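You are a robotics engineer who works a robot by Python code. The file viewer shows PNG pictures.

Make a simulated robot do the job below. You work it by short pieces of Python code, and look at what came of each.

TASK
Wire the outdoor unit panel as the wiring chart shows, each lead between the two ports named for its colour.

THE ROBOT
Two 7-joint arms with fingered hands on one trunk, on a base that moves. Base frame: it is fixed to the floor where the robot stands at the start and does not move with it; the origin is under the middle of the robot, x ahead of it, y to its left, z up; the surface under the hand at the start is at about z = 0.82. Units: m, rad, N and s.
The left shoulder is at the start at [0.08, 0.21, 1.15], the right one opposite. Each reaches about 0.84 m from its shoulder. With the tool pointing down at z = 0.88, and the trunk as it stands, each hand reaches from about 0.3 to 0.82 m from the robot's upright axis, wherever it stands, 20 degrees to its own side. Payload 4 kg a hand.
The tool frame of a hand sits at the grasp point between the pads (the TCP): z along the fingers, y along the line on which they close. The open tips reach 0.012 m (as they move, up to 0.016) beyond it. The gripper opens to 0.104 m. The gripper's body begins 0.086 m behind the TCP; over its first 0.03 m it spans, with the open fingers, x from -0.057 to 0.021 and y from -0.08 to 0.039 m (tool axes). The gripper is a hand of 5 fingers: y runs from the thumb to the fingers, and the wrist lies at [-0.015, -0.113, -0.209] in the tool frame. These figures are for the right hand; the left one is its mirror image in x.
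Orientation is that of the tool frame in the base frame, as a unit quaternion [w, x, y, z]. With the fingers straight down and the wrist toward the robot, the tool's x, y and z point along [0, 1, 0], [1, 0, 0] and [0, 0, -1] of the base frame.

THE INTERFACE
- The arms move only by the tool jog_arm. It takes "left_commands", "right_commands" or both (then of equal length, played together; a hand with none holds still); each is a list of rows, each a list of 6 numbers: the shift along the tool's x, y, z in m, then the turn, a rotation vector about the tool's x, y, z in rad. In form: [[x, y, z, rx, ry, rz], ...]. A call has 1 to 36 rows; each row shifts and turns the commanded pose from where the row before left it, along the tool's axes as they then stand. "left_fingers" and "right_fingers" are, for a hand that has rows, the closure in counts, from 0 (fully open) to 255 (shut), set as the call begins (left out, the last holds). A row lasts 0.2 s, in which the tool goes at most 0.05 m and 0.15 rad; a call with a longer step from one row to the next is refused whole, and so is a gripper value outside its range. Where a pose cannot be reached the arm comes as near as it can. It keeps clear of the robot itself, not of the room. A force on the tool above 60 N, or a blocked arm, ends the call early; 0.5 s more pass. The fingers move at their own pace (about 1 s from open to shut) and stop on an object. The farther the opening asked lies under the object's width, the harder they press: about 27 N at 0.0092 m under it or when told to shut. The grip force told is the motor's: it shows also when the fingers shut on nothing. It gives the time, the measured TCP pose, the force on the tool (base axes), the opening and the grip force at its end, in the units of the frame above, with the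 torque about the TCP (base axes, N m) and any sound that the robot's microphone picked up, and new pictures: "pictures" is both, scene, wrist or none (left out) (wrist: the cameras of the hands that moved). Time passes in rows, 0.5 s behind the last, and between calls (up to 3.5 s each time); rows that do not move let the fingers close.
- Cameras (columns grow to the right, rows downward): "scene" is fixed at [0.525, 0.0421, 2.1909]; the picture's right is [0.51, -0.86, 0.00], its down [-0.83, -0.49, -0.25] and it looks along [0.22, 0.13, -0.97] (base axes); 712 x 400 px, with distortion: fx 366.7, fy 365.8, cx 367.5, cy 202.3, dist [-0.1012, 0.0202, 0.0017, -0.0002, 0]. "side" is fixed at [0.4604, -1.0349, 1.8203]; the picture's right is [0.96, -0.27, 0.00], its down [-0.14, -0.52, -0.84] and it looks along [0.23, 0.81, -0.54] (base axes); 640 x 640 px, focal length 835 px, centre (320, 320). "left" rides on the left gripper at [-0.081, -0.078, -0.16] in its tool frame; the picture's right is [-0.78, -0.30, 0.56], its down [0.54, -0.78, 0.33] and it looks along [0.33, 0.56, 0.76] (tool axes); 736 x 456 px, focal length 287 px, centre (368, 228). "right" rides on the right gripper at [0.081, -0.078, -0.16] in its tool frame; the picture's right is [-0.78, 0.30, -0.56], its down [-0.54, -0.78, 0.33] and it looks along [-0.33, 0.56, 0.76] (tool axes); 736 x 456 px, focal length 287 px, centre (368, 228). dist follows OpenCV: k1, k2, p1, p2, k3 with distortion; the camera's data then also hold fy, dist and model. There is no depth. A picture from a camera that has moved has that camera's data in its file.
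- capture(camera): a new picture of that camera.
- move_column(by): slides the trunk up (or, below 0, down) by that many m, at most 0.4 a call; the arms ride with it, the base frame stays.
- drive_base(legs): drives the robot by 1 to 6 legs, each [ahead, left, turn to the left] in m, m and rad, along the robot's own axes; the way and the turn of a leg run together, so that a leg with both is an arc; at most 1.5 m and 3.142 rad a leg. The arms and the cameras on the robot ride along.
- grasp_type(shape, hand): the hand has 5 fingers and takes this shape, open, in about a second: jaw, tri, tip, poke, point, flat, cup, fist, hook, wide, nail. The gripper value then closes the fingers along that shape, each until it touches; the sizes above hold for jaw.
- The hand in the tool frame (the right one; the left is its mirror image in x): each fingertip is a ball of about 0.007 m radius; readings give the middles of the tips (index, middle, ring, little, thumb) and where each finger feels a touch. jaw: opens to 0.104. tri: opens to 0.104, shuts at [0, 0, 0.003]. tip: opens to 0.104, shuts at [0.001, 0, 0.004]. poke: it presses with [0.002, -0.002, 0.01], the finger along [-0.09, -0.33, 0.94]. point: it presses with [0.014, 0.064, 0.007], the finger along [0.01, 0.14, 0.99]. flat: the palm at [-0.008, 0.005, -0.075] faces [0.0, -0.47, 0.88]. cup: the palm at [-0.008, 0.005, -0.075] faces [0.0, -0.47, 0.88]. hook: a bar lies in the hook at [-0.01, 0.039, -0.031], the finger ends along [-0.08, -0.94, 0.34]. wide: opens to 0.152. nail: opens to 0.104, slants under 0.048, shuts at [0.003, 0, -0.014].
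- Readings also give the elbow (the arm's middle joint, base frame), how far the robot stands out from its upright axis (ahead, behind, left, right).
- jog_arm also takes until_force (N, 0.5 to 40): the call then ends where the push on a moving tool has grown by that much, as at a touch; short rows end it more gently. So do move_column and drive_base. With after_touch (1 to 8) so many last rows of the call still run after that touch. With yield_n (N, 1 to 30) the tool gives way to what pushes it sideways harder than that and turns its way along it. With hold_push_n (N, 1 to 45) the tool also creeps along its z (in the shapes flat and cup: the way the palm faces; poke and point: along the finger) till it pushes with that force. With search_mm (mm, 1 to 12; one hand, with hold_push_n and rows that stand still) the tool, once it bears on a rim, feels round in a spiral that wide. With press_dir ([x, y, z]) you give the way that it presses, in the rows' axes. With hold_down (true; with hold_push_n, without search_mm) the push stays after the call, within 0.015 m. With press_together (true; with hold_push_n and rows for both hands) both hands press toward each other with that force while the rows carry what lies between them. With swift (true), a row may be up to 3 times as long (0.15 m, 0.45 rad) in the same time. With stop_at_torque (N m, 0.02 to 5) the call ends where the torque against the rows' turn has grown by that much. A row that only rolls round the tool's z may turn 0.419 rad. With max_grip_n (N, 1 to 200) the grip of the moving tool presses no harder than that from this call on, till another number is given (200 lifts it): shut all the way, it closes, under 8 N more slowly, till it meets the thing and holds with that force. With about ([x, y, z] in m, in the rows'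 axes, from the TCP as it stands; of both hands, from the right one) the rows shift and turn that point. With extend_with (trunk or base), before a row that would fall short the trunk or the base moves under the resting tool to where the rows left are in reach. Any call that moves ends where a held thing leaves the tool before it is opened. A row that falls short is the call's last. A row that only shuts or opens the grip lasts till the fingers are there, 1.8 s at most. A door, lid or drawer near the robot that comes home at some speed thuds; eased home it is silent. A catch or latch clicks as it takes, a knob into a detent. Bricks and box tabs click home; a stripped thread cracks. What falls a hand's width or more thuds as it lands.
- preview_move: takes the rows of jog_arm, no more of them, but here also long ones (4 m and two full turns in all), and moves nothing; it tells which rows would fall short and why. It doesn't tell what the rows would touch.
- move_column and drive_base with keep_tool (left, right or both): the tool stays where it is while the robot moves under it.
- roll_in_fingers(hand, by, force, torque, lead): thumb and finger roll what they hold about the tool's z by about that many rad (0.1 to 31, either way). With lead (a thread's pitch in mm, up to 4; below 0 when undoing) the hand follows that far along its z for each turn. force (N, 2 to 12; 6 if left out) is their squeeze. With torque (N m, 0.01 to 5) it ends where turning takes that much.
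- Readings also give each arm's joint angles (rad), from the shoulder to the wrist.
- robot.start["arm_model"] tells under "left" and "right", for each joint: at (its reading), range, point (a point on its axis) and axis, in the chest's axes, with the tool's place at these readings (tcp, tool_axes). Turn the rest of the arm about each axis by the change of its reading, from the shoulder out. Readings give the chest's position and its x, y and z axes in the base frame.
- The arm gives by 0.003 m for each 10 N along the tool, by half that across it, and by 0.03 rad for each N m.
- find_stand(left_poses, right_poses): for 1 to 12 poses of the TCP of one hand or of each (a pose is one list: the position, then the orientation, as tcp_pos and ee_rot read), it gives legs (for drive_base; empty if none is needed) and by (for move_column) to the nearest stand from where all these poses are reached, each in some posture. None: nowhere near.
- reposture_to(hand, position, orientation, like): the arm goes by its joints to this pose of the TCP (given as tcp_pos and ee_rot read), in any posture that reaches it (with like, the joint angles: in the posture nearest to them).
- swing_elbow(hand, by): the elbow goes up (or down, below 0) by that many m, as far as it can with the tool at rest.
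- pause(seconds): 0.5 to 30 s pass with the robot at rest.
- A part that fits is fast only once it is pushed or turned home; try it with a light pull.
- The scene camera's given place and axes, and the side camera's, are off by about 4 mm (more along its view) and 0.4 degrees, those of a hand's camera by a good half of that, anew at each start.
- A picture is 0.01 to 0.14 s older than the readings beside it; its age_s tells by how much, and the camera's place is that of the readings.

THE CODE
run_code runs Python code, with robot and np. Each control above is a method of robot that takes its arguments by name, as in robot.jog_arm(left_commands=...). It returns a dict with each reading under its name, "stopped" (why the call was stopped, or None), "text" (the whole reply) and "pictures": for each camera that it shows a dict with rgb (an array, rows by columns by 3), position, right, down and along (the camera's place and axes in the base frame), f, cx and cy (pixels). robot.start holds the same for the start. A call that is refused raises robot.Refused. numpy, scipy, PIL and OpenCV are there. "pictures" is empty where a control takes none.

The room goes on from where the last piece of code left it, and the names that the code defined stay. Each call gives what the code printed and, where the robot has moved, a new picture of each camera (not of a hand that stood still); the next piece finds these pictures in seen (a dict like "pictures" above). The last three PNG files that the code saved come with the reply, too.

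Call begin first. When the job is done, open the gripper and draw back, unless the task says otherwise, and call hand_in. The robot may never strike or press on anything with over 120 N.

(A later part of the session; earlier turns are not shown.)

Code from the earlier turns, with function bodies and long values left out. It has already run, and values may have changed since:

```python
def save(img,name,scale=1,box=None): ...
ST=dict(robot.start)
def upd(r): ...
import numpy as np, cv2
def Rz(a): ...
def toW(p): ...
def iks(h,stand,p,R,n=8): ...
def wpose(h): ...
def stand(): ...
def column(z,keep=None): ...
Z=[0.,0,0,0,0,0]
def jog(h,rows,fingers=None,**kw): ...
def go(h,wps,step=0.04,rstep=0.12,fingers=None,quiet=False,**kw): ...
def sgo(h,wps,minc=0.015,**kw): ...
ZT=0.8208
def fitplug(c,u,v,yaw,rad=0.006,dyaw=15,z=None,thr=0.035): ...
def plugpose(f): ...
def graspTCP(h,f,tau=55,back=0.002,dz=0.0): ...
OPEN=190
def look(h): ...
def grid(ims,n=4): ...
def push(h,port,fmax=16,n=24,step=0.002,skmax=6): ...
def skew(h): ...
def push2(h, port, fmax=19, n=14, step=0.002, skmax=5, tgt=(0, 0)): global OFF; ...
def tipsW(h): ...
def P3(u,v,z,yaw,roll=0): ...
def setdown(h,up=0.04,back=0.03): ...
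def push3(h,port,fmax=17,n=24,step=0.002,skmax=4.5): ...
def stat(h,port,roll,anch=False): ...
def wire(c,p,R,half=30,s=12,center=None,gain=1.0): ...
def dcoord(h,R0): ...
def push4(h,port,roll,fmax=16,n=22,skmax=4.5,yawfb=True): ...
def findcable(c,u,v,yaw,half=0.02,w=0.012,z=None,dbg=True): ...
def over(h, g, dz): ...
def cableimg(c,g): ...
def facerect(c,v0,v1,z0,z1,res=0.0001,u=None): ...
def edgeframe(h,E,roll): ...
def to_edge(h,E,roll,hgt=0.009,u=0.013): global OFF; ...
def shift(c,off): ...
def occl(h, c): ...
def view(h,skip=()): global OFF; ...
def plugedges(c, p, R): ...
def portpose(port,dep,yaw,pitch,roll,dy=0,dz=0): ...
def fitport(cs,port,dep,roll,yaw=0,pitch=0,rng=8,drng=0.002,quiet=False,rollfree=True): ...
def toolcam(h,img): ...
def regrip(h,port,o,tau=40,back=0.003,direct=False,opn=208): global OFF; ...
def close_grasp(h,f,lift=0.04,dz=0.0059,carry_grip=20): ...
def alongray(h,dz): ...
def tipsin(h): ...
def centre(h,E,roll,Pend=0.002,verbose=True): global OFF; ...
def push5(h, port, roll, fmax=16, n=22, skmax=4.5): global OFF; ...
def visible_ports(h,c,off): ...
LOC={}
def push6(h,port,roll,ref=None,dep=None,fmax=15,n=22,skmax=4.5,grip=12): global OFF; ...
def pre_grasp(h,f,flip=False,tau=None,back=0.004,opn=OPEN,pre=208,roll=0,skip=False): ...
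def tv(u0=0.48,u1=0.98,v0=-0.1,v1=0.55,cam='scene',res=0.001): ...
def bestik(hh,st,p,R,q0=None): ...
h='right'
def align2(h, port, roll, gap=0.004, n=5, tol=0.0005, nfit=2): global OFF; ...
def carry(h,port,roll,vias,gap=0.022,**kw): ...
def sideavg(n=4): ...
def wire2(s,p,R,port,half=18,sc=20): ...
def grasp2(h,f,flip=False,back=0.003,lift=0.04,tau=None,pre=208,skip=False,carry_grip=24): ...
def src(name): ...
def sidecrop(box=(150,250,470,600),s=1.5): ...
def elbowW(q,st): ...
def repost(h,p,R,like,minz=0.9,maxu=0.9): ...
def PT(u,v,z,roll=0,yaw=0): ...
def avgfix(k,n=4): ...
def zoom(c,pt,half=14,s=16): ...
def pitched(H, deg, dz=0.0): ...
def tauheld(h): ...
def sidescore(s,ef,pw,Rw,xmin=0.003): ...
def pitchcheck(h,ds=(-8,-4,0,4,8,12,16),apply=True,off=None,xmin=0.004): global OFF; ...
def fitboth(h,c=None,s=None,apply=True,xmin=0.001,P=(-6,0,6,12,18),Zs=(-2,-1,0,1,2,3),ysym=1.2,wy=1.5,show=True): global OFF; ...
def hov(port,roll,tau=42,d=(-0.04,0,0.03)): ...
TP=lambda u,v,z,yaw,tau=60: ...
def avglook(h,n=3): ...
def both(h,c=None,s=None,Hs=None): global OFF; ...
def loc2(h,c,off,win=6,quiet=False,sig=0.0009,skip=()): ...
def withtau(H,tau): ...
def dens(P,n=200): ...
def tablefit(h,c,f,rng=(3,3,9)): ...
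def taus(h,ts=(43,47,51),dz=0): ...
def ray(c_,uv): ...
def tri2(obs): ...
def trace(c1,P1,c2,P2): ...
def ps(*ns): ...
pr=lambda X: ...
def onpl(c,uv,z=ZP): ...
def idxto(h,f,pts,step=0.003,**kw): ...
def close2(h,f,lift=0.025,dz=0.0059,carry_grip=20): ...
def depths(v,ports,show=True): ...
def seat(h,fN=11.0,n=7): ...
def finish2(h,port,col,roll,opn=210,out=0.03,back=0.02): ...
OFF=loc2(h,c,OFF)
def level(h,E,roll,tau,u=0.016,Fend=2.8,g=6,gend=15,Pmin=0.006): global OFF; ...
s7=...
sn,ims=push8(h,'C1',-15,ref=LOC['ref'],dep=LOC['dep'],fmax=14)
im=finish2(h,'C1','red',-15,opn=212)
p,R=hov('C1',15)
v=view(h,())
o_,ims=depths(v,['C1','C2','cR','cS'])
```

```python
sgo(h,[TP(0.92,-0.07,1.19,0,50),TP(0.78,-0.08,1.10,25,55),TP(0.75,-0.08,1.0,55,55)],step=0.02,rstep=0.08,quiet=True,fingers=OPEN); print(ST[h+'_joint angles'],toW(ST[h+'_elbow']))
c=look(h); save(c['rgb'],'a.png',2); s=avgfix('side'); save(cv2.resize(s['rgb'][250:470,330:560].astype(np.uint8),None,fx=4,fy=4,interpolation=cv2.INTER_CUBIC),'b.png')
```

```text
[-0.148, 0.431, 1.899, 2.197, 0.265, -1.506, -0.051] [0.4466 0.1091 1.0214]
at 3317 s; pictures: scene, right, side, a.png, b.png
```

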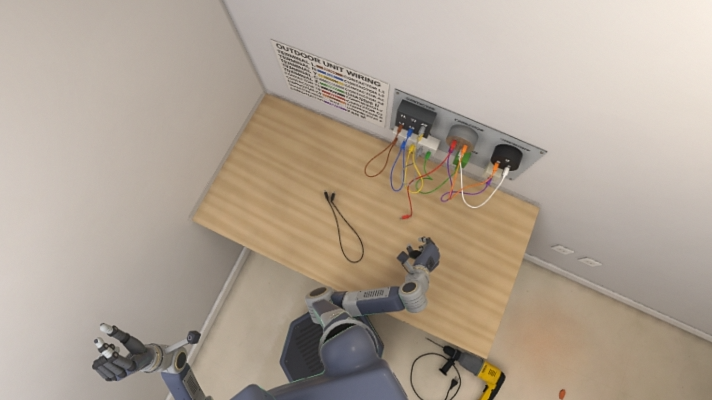

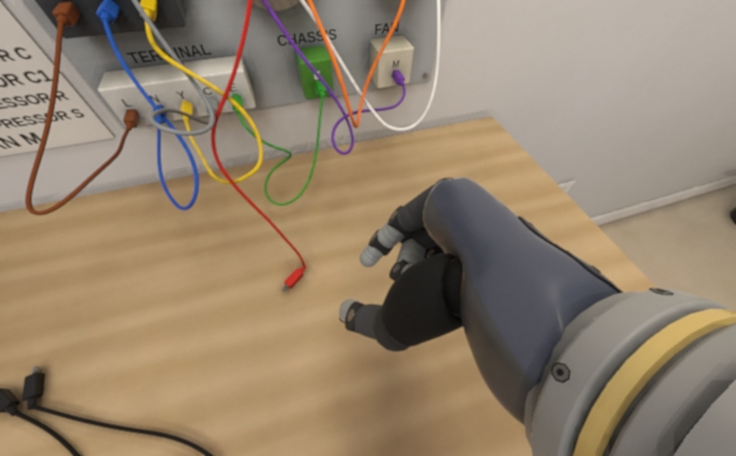

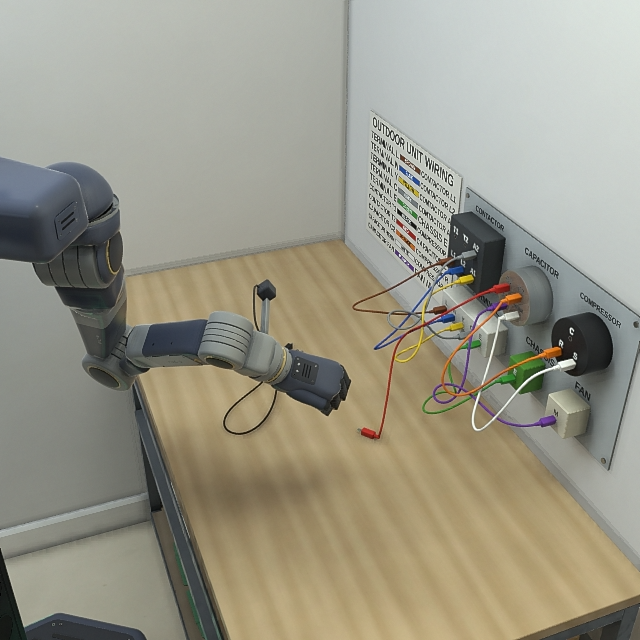

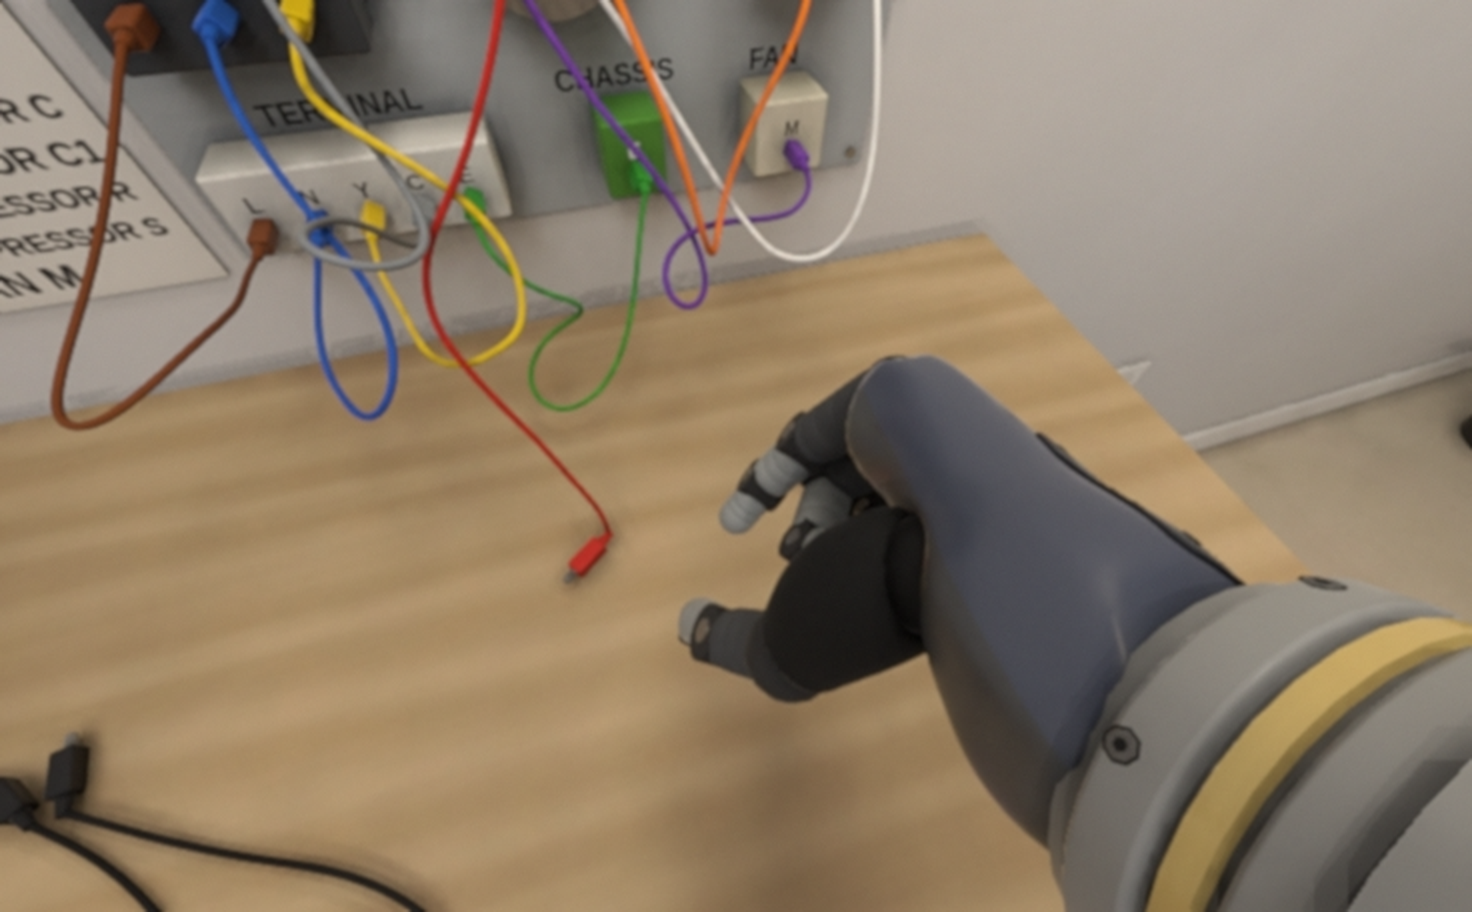

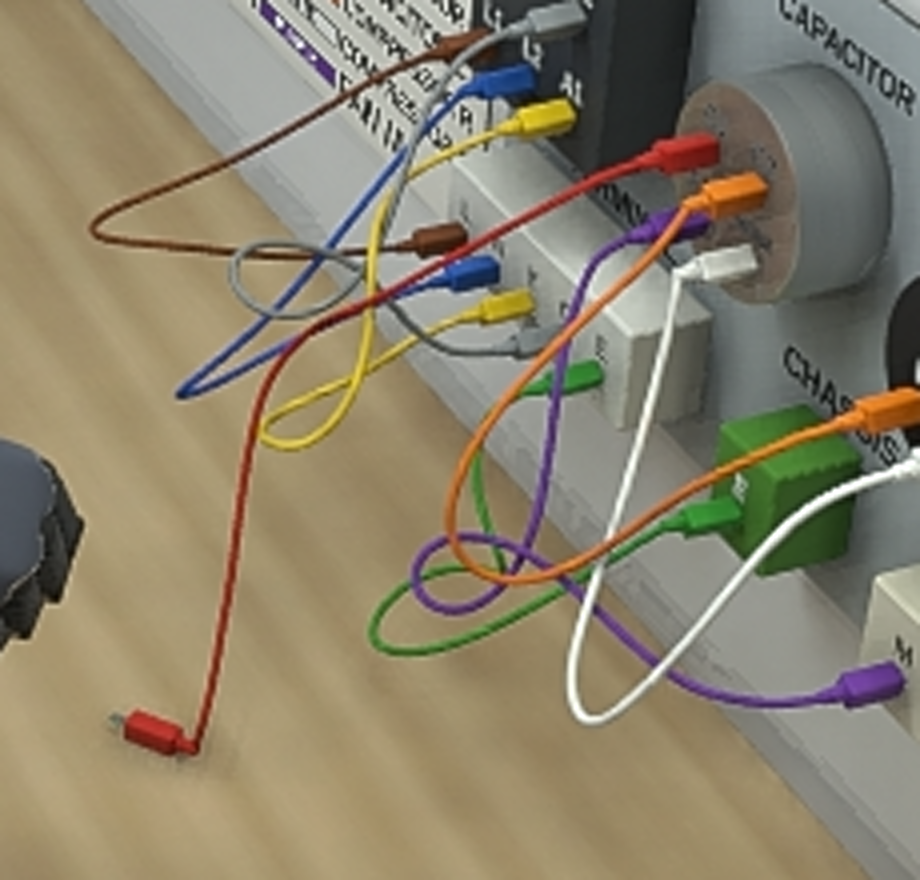

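```python
a,b,m=onpl(c,(284,290)),onpl(c,(305,268)),onpl(c,(294,278)); y0=np.degrees(np.arctan2(*(a-b)[[1,0]])); print(a,b,m,y0)
f=tuple(round(float(x),4) for x in fitplug(c,m[0],m[1],y0)); print(f)
P1=[(305,268),(301,257),(290,243),(275,226),(255,206),(235,186),(220,165),(213,140),(218,113),(230,88)]
P2=[(379,437),(382,425),(385,405),(388,385),(391,365),(395,349),(403,337),(420,326),(440,316),(460,305)]
trace(c,P1,s,P2); save(wire(c,*plugpose(f),half=30,s=8),'a.png')
for st in ((0.19,0.04),(0.19,-0.06),(0.19,-0.085)):
    for yw in (110,120,130,140,150):
        p,R=graspTCP(h,(f[0],f[1],yw),45); qs=iks(h,(st[0],st[1],55,1.25),p,R,n=6); print(st,yw,[q.round(1).tolist() for q in qs[:1]],len(qs))
```

```text
[ 0.8468 -0.0028  0.8263] [ 0.8704 -0.0349  0.8263] [ 0.8599 -0.0181  0.8263] 126.30394074976883
(0.8609, -0.018, 128.8774)
1.6 [ 0.872 -0.035  0.826] | 0.2 [ 0.877 -0.034  0.846] | 0.1 [ 0.885 -0.026  0.873] | 0.5 [ 0.894 -0.016  0.902] | 0.2 [ 0.904 -0.002  0.932] | 0.1 [0.914 0.01  0.958] | 0.4 [0.925 0.016 0.979] | 0.2 [0.939 0.015 0.999] | 0.1 [0.952 0.003 1.018] | 0.1 [ 0.957 -0.015  1.038] | 
(0.19, 0.04) 110 [[1.1, 0.7, 0.7, 0.9, 0.5, -1.6, -0.8]] 4
(0.19, 0.04) 120 [[1.1, 0.8, 0.7, 0.6, 0.4, -1.7, -0.9]] 3
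(0.19, 0.04) 130 [[1.2, 0.9, 0.6, 0.4, 0.3, -1.7, -1.0]] 5
(0.19, 0.04) 140 [] 0
(0.19, 0.04) 150 [] 0
(0.19, -0.06) 110 [[0.8, 0.5, 0.7, 1.0, 0.7, -1.5, -0.6]] 6
(0.19, -0.06) 120 [[0.9, 0.6, 0.6, 0.9, 0.6, -1.6, -0.7]] 4
(0.19, -0.06) 130 [[1.0, 0.8, 0.6, 0.6, 0.5, -1.6, -0.9]] 4
(0.19, -0.06) 140 [[1.1, 0.9, 0.5, 0.3, 0.5, -1.6, -1.0]] 6
(0.19, -0.06) 150 [] 0
(0.19, -0.085) 110 [[0.7, 0.5, 0.6, 1.1, 0.7, -1.4, -0.6]] 6
(0.19, -0.085) 120 [[0.8, 0.6, 0.6, 0.9, 0.6, -1.5, -0.7]] 5
(0.19, -0.085) 130 [[0.9, 0.7, 0.6, 0.7, 0.5, -1.6, -0.8]] 5
(0.19, -0.085) 140 [[1.0, 0.9, 0.5, 0.4, 0.5, -1.6, -1.0]] 4
(0.19, -0.085) 150 [] 0
at 3317 s; pictures: a.png
```

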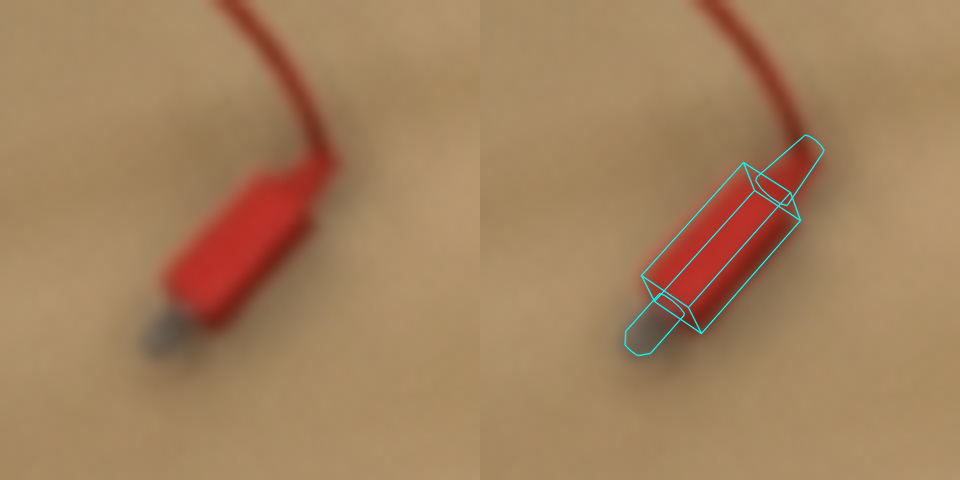

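```python
ps('mkrows','jog')
column(1.27,keep=h); jog(h,[Z]*5,fingers=240,max_grip_n=6); T=np.array(ST[h+'_fingertips'])[[0,4]]; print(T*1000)
def tippose(u,v,z,yaw,tau=55):
    R=TP(u,v,z,yaw,tau)[1]; m=np.mean(np.array(ST[h+'_fingertips'])[[0,4]],0); return np.array([u,v,z])-R@m,R
w=[tippose(0.80,-0.06,0.90,38),tippose(0.835,-0.04,0.865,38)]
sgo(h,w,step=0.015,rstep=0.08,quiet=True,minc=0.005); c=look(h); f=tuple(float(x) for x in tablefit(h,c,f)); print(f,tipsW(h)[[0,4]],ST[h+'_joint angles'])
save(wire(c,*plugpose(f),half=40,s=6),'a.png')
```

```text
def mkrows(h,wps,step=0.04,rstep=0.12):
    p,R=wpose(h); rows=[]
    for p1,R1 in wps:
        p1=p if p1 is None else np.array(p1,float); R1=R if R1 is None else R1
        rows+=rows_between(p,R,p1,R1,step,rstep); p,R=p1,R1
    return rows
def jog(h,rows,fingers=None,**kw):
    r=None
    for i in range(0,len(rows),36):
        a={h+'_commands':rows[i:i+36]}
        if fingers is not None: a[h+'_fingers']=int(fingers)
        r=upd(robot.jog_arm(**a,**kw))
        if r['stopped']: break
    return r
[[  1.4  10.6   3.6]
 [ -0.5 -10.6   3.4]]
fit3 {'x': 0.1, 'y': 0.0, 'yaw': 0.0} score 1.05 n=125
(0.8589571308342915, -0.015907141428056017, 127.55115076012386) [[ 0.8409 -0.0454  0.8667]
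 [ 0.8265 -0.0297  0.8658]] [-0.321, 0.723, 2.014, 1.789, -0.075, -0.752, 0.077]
at 3324 s; pictures: scene, right, left, side, a.png
```

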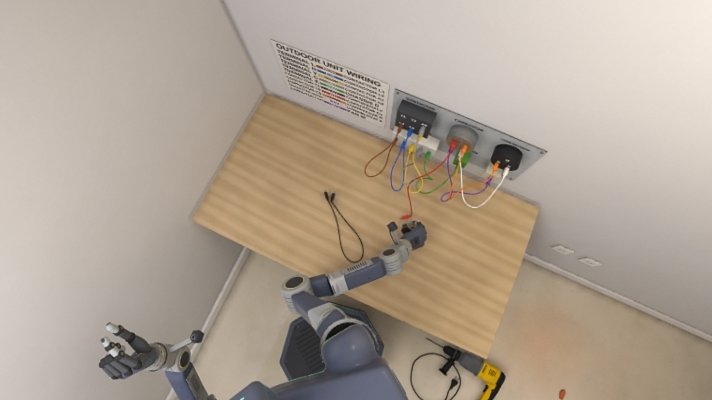

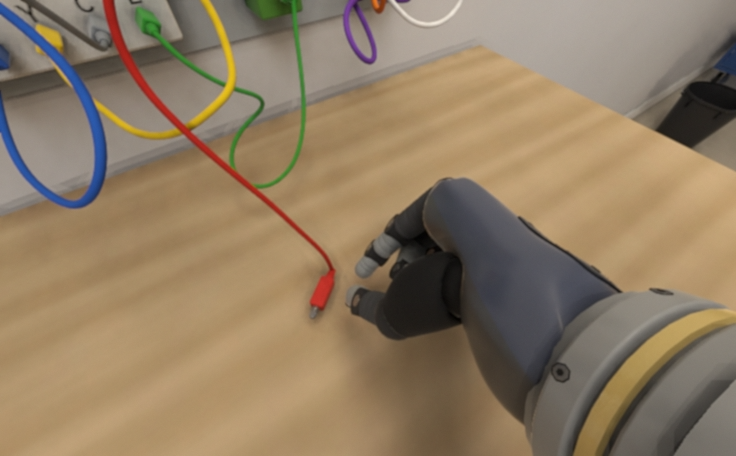

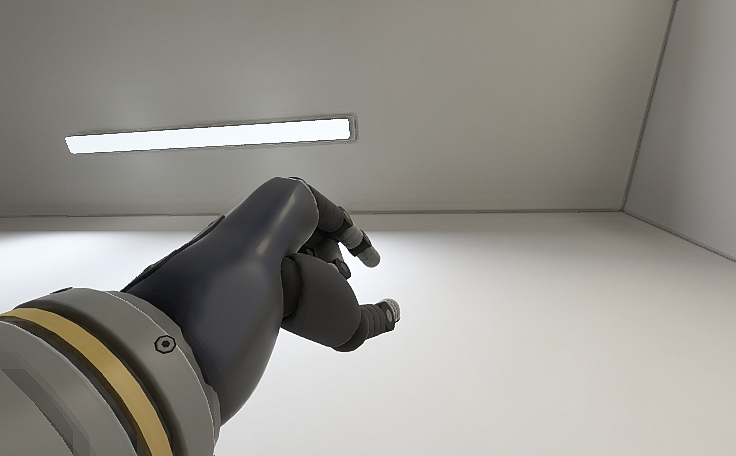

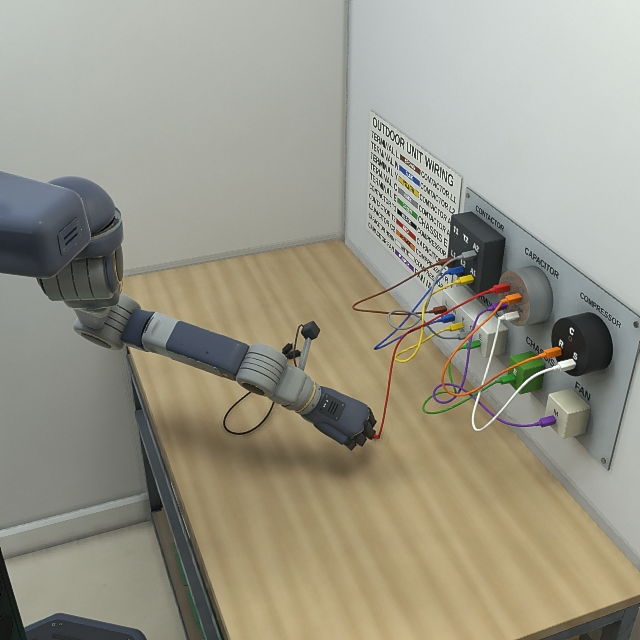

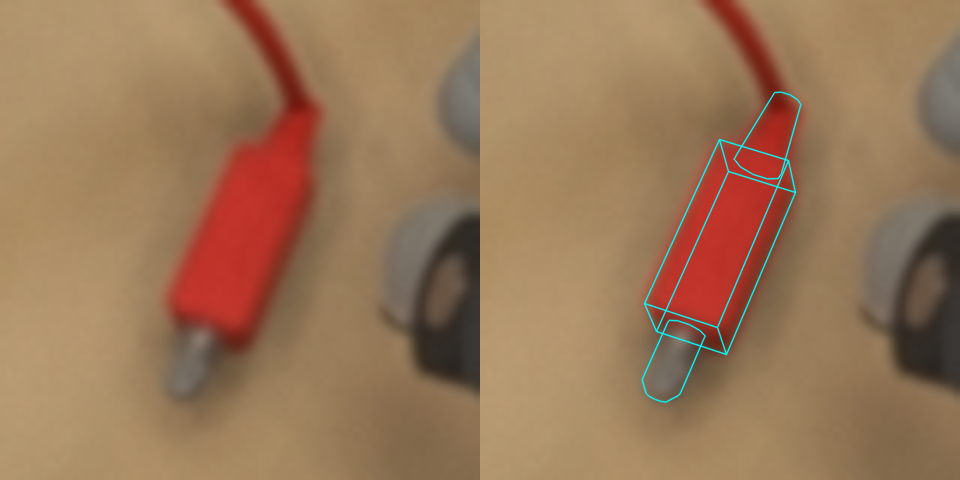

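```python
jog(h,[Z]*3,fingers=247,max_grip_n=6); print(np.array(ST[h+'_fingertips'])[[0,4]]*1000)
def rakepose(u,v,yawp,d,z,tau=65,sh=0.001):
    yh=yawp-90; q=np.array([u,v,0])+Rz(np.radians(yh))@[d,sh,0]; return tippose(q[0],q[1],z,yh,tau)
zt=ZT+0.0115
w=[rakepose(f[0],f[1],f[2],-0.005,0.853),rakepose(f[0],f[1],f[2],0.019,0.850),rakepose(f[0],f[1],f[2],0.019,zt)]
sgo(h,w,step=0.004,rstep=0.05,quiet=True,minc=0.001,until_force=3); ims=[look(h)['rgb'][190:370,260:440]]; print(toW(ST[h+'_wrist_force']),(tipsW(h)[[0,4],2]-ZT)*1000)
for k in (0.33,0.66,1.0):
    u_,v_,y_=f[0]+k*(0.828-f[0]),f[1]+k*(-0.03-f[1]),f[2]+k*(80-f[2])
    r=sgo(h,[rakepose(u_,v_,y_,0.0135,zt)],step=0.002,rstep=0.04,quiet=True,minc=0.001,until_force=3); ims.append(look(h)['rgb'][190:370,260:440]); print(toW(ST[h+'_wrist_force']).round(1),ST[h+'_touch'])
save(np.hstack(ims),'a.png',2); print(ST[h+'_joint angles'])
```

```text
[[ 1.5  9.5  4.2]
 [ 0.  -9.2  2.9]]
[ 0.2586  0.5772 -0.1   ] [10.3226 10.7134]
[0. 0. 0.] [[0.0007, 0.005, 0.0037], None, None, None, [0.0024, -0.007, 0.0029]]
[-1.5 -0.1  0. ] [[0.0007, 0.005, 0.0037], None, None, None, [0.0024, -0.007, 0.0029]]
[-0.1 -0.3  0.9] [[0.0007, 0.005, 0.0037], None, None, None, [0.0024, -0.007, 0.0029]]
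[0.22, 1.517, 2.562, 1.344, -0.278, 0.482, -0.293]
at 3338 s; pictures: scene, right, side, a.png
```

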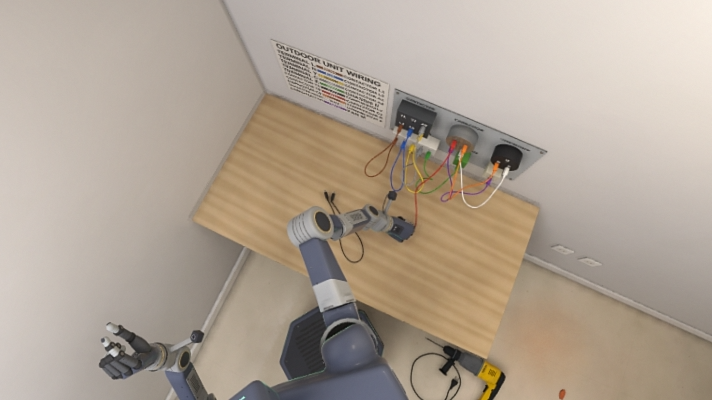

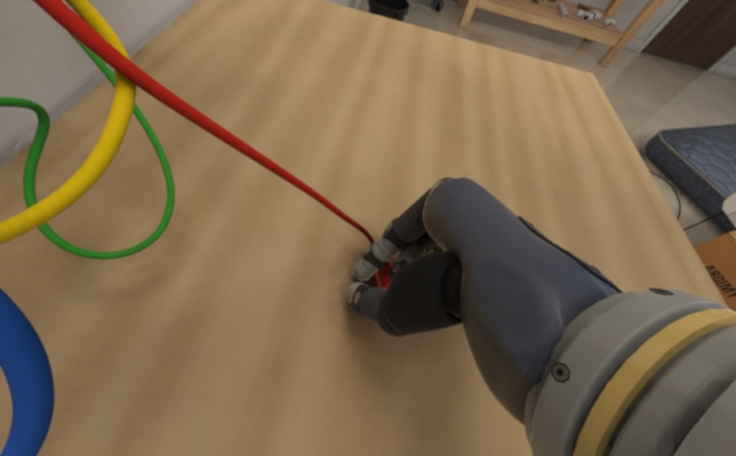

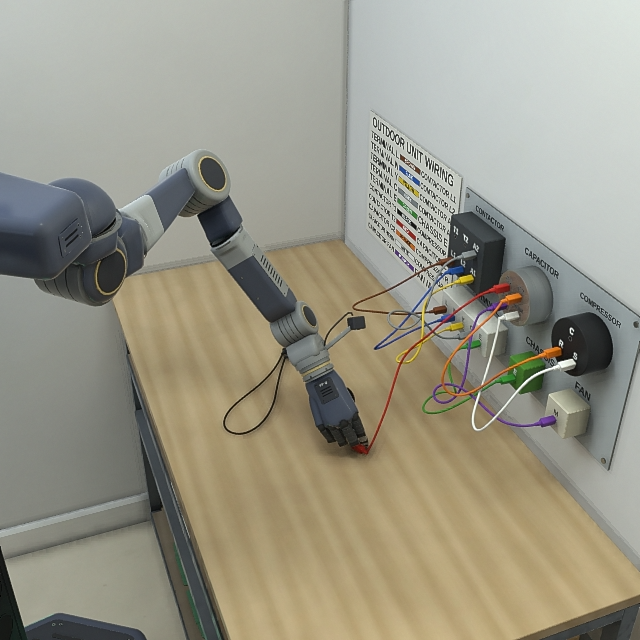

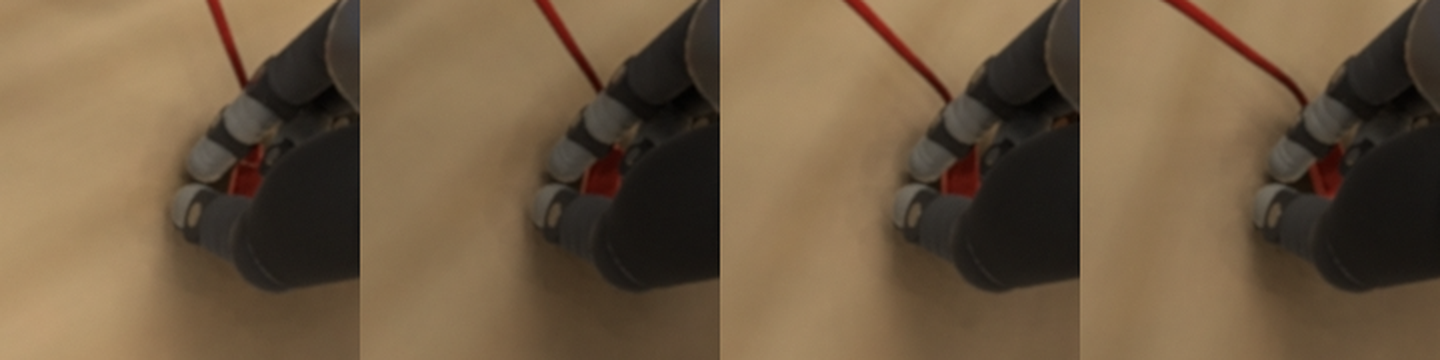

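```python
p,R=wpose(h); go(h,[(p+[0.003,0,0.002],None),(p+[0.003,0,0.025],None),(p+[-0.03,0,0.06],None)],step=0.004,quiet=True,until_force=4)
jog(h,[Z]*2,fingers=OPEN); c=look(h); save(c['rgb'],'a.png',2); print(ST[h+'_joint angles'],toW(ST[h+'_elbow']))
```

```text
[0.052, 1.639, 2.433, 1.592, 0.028, 0.417, -0.552] [0.5808 0.2284 1.3064]
at 3344 s; pictures: scene, right, side, a.png
```

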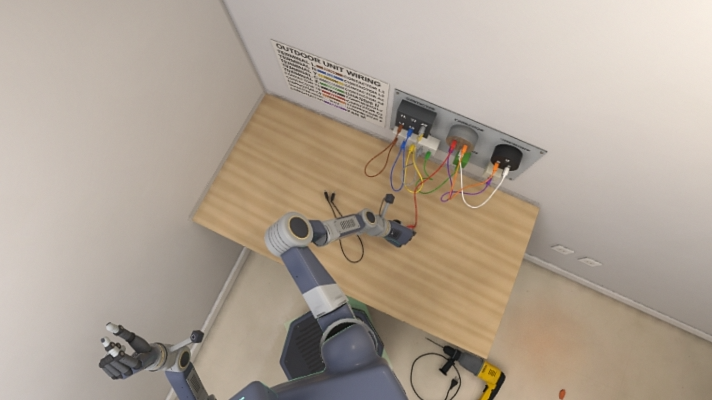

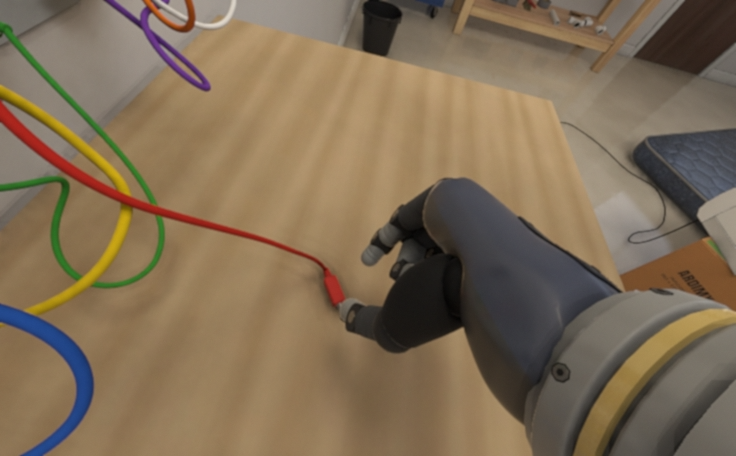

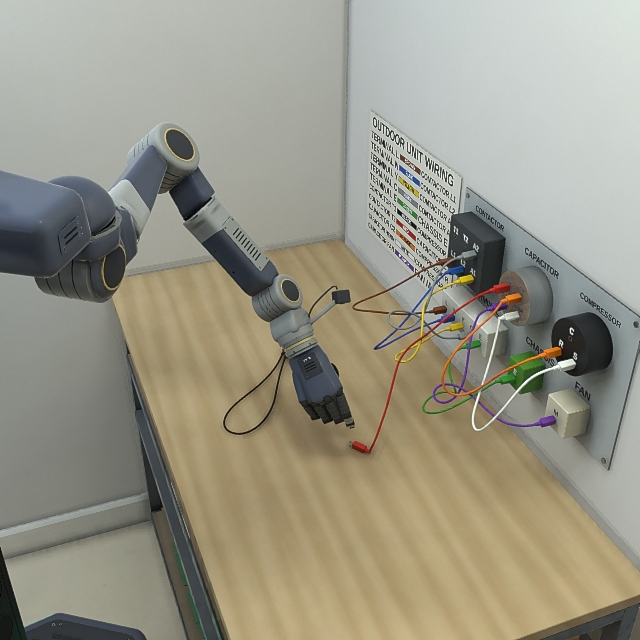

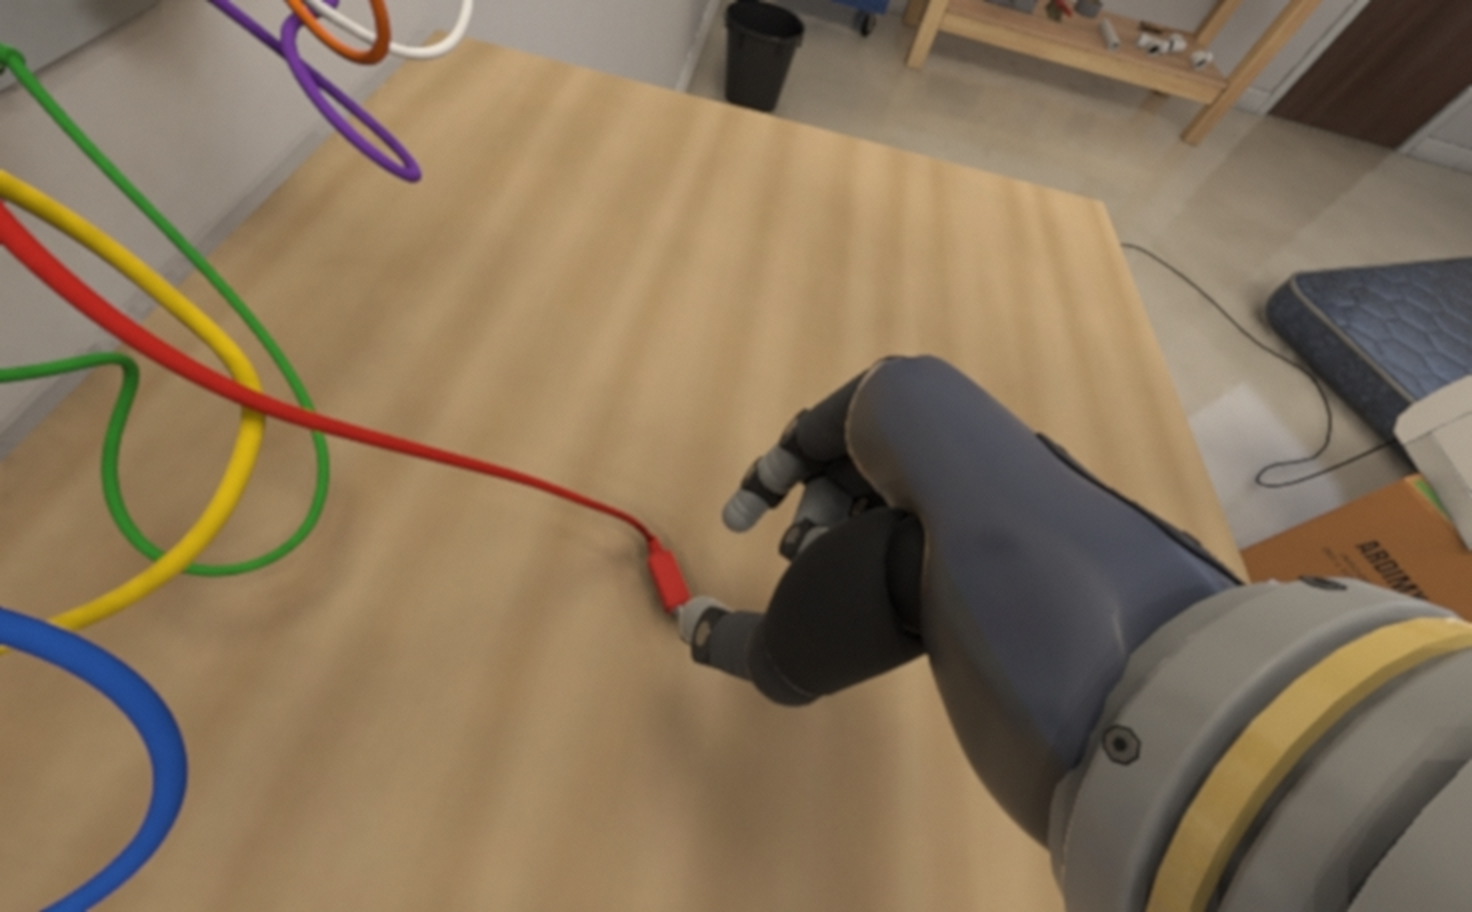

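```python
a,b,m=onpl(c,(340,305)),onpl(c,(326,270)),onpl(c,(334,289)); y0=np.degrees(np.arctan2(*(a-b)[[1,0]])); print(m,y0)
f=tuple(float(x) for x in tablefit(h,c,(m[0],m[1],y0))); print(f); im0=wire(c,*plugpose(f),half=36,s=6)
def idxpose(q,yaw,tau=60):
    R=TP(0.8,0,0.9,yaw,tau)[1]; return np.array(q)-R@np.array(ST[h+'_fingertips'][0]),R
pp,Rp=plugpose(f); piv=pp+Rp@[-0.010,0,0]
def ring(yw,y,x=0.022): q=piv+Rz(np.radians(yw))@[x,y,0]; q[2]=ZT+0.011; return q
w=[idxpose(ring(f[2],0.022)+[0,0,0.03],5),idxpose(ring(f[2],0.022),5)]+[idxpose(ring(yw,0.0125),5) for yw in np.linspace(f[2],82,5)]
sgo(h,w,step=0.003,rstep=0.05,quiet=True,minc=0.001,until_force=3)
p,R=wpose(h); go(h,[(p+[-0.008,0,0.003],None),(p+[-0.035,0,0.05],None)],step=0.005,quiet=True)
c=look(h); f=tuple(float(x) for x in tablefit(h,c,(*(piv+Rz(np.radians(85))@[0.01,0,0])[:2],85),rng=(6,6,15))); print(f); save(np.vstack([im0,wire(c,*plugpose(f),half=36,s=6)]),'a.png')
```

```text
[ 0.8289 -0.0459  0.8263] 122.25939085552739
fit3 {'x': 0.2, 'y': -0.0, 'yaw': -0.0} score 1.08 n=79
(0.8285388712414132, -0.044458037303982484, 123.11777002416795)
fit3 {'x': -0.6, 'y': -0.1, 'yaw': 0.1} score 1.01 n=101
(0.8394702693729094, -0.044968392549042946, 114.49483586720292)
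at 3355 s; pictures: scene, right, side, a.png
```

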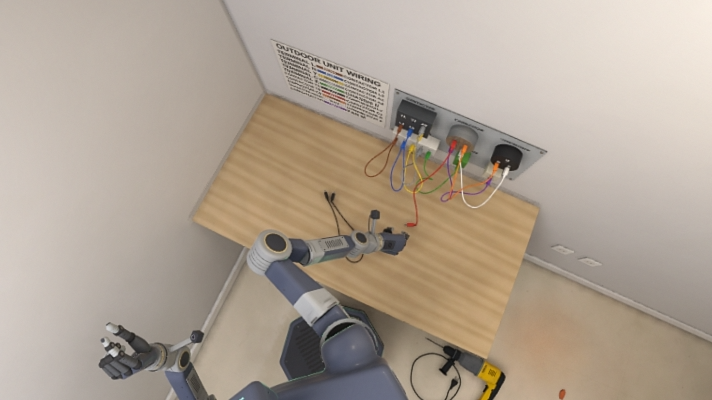

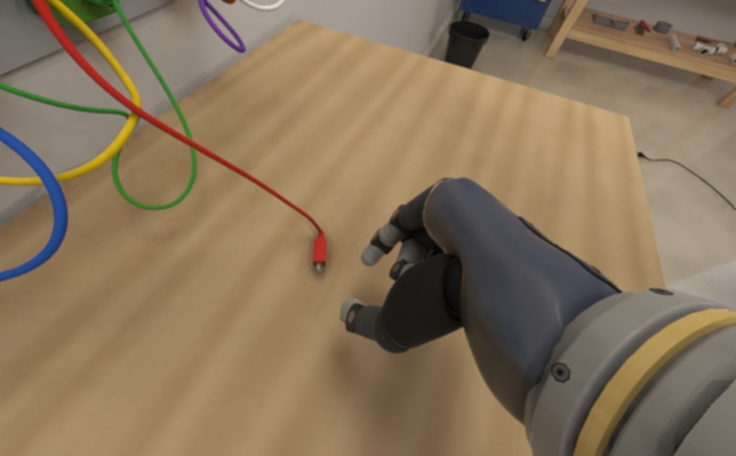

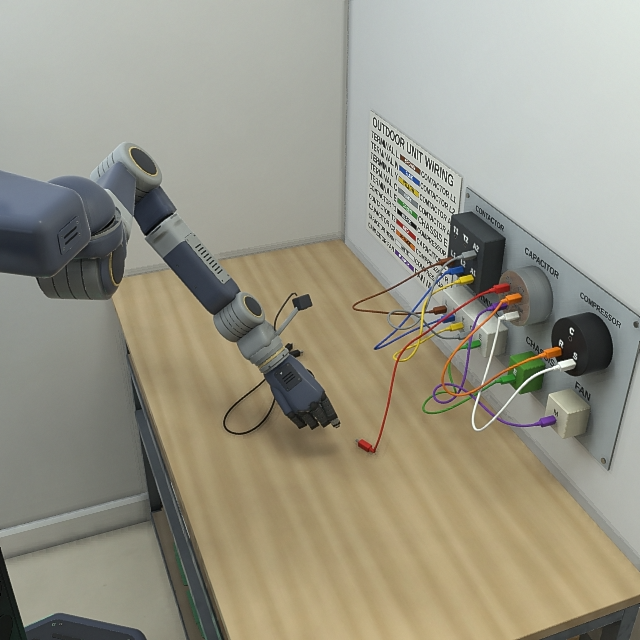

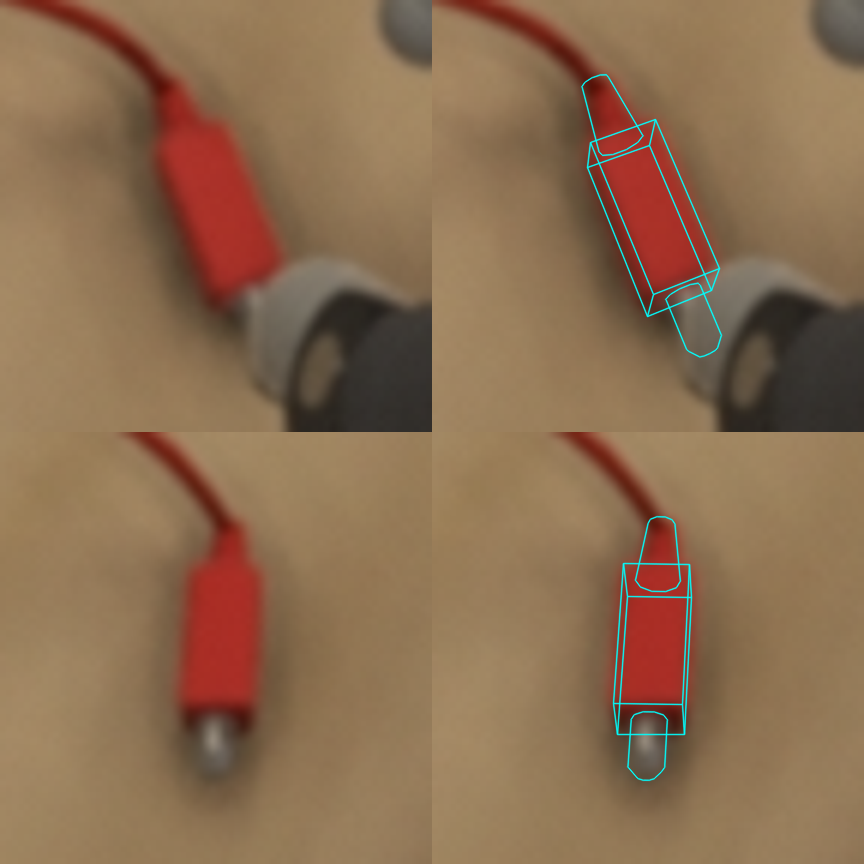

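```python
pp,Rp=plugpose(f); piv=pp+Rp@[-0.020,0,0]
w=[idxpose(ring(f[2],0.022,0.033)+[0,0,0.03],5),idxpose(ring(f[2],0.022,0.033),5)]+[idxpose(ring(yw,0.0115,0.033),5) for yw in np.linspace(f[2],84,5)]
sgo(h,w,step=0.003,rstep=0.05,quiet=True,minc=0.001,until_force=3); im0=look(h)['rgb'][200:344,240:528]
p,R=wpose(h); go(h,[(p+[-0.008,0,0.003],None),(p+[-0.035,0,0.05],None)],step=0.005,quiet=True)
c=look(h); f=tuple(float(x) for x in tablefit(h,c,(*(piv+Rz(np.radians(90))@[0.02,0,0])[:2],90),rng=(6,6,15))); print(f); save(np.vstack([cv2.resize(im0,None,fx=3,fy=3),wire(c,*plugpose(f),half=36,s=6)]),'a.png')
```

```text
fit3 {'x': -0.0, 'y': -0.1, 'yaw': -0.0} score 1.02 n=102
(0.852962757909492, -0.04316679054796076, 90.14543968445619)
at 3366 s; pictures: scene, right, side, a.png
```

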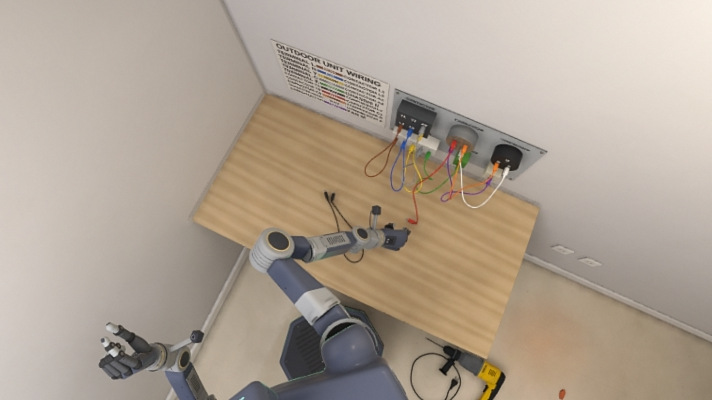

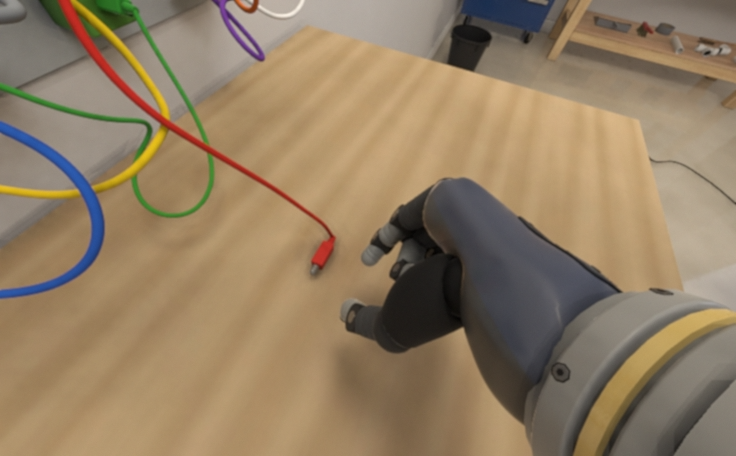

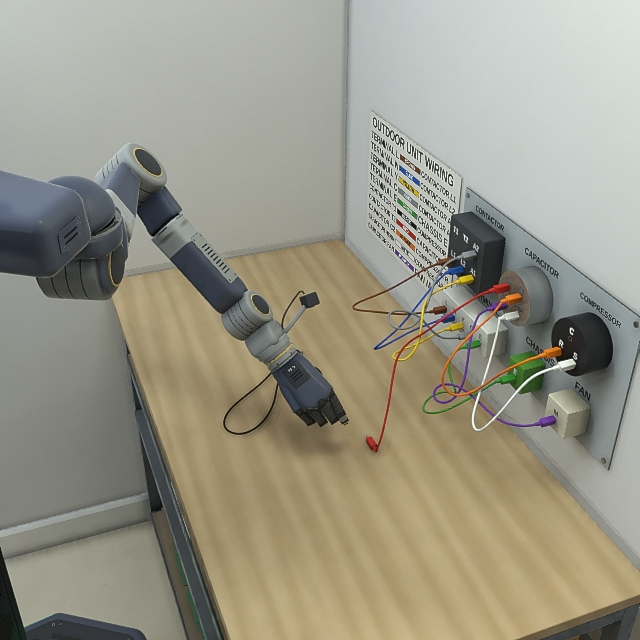

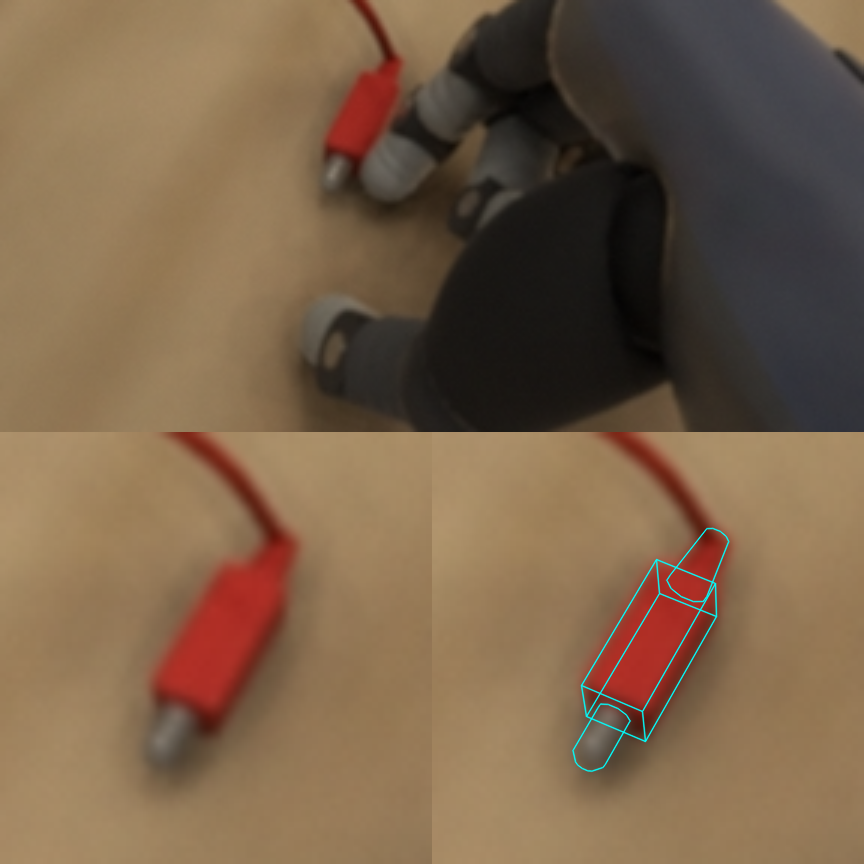

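```python
s=avgfix('side')
P1=[(333,236),(324,223),(305,211),(280,194),(250,176),(215,154),(180,133),(150,110),(120,83),(95,50)]
P2=[(376,450),(380,436),(385,415),(389,395),(392,375),(396,358),(403,344),(420,329),(440,317),(460,305)]
trace(c,P1,s,P2)
pv,R=TP(0.76,-0.06,1.0,20,45); sgo(h,[(pv,R)],step=0.02,rstep=0.08,quiet=True); print(ST[h+'_joint angles'],toW(ST[h+'_elbow']))
r=upd(robot.swing_elbow(hand=h,by=-0.35)); print(ST[h+'_joint angles'],toW(ST[h+'_elbow']))
for q in iks(h,stand(),pv,R,n=8): print(q.round(2),np.round(elbowW(q,stand()),2))
```

```text
0.2 [ 0.853 -0.066  0.828] | 0.0 [ 0.86  -0.063  0.85 ] | 0.6 [ 0.871 -0.052  0.873] | 0.8 [ 0.883 -0.041  0.901] | 0.9 [ 0.893 -0.029  0.926] | 0.9 [ 0.902 -0.017  0.949] | 0.3 [ 0.91  -0.009  0.967] | 0.1 [ 0.917 -0.006  0.98 ] | 1.5 [ 0.924 -0.004  0.991] | 0.6 [ 0.93  -0.006  1.003] | 
[-0.218, 1.422, 2.248, 2.293, 0.098, -0.749, -0.447] [0.5059 0.2619 1.2378]
[-1.468, 0.328, 2.517, 2.292, -0.452, -1.077, 1.302] [0.3124 0.047  0.9921]
[ 0.45 -0.27  0.36  2.29 -0.48 -1.25  1.67] [ 0.32 -0.07  0.99]
[ 1.62  1.8  -2.52  2.29  0.31 -1.49 -2.67] [ 0.63 -0.21  1.35]
[ 0.2  -0.3   0.56  2.29 -0.47 -1.28  1.74] [ 0.32 -0.09  0.99]
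[ 0.68 -0.25  0.17  2.29  2.65  1.22 -1.53] [ 0.32 -0.05  0.98]
[ 0.48 -0.27  0.34  2.29 -0.48 -1.24  1.66] [ 0.32 -0.06  0.98]
[ 0.65 -0.25  0.19  2.29 -0.49 -1.22  1.62] [ 0.32 -0.05  0.98]
[ 0.88 -0.25 -0.01  2.29 -0.49 -1.19  1.56] [ 0.31 -0.03  0.98]
at 3371 s; pictures: scene, right, side
```

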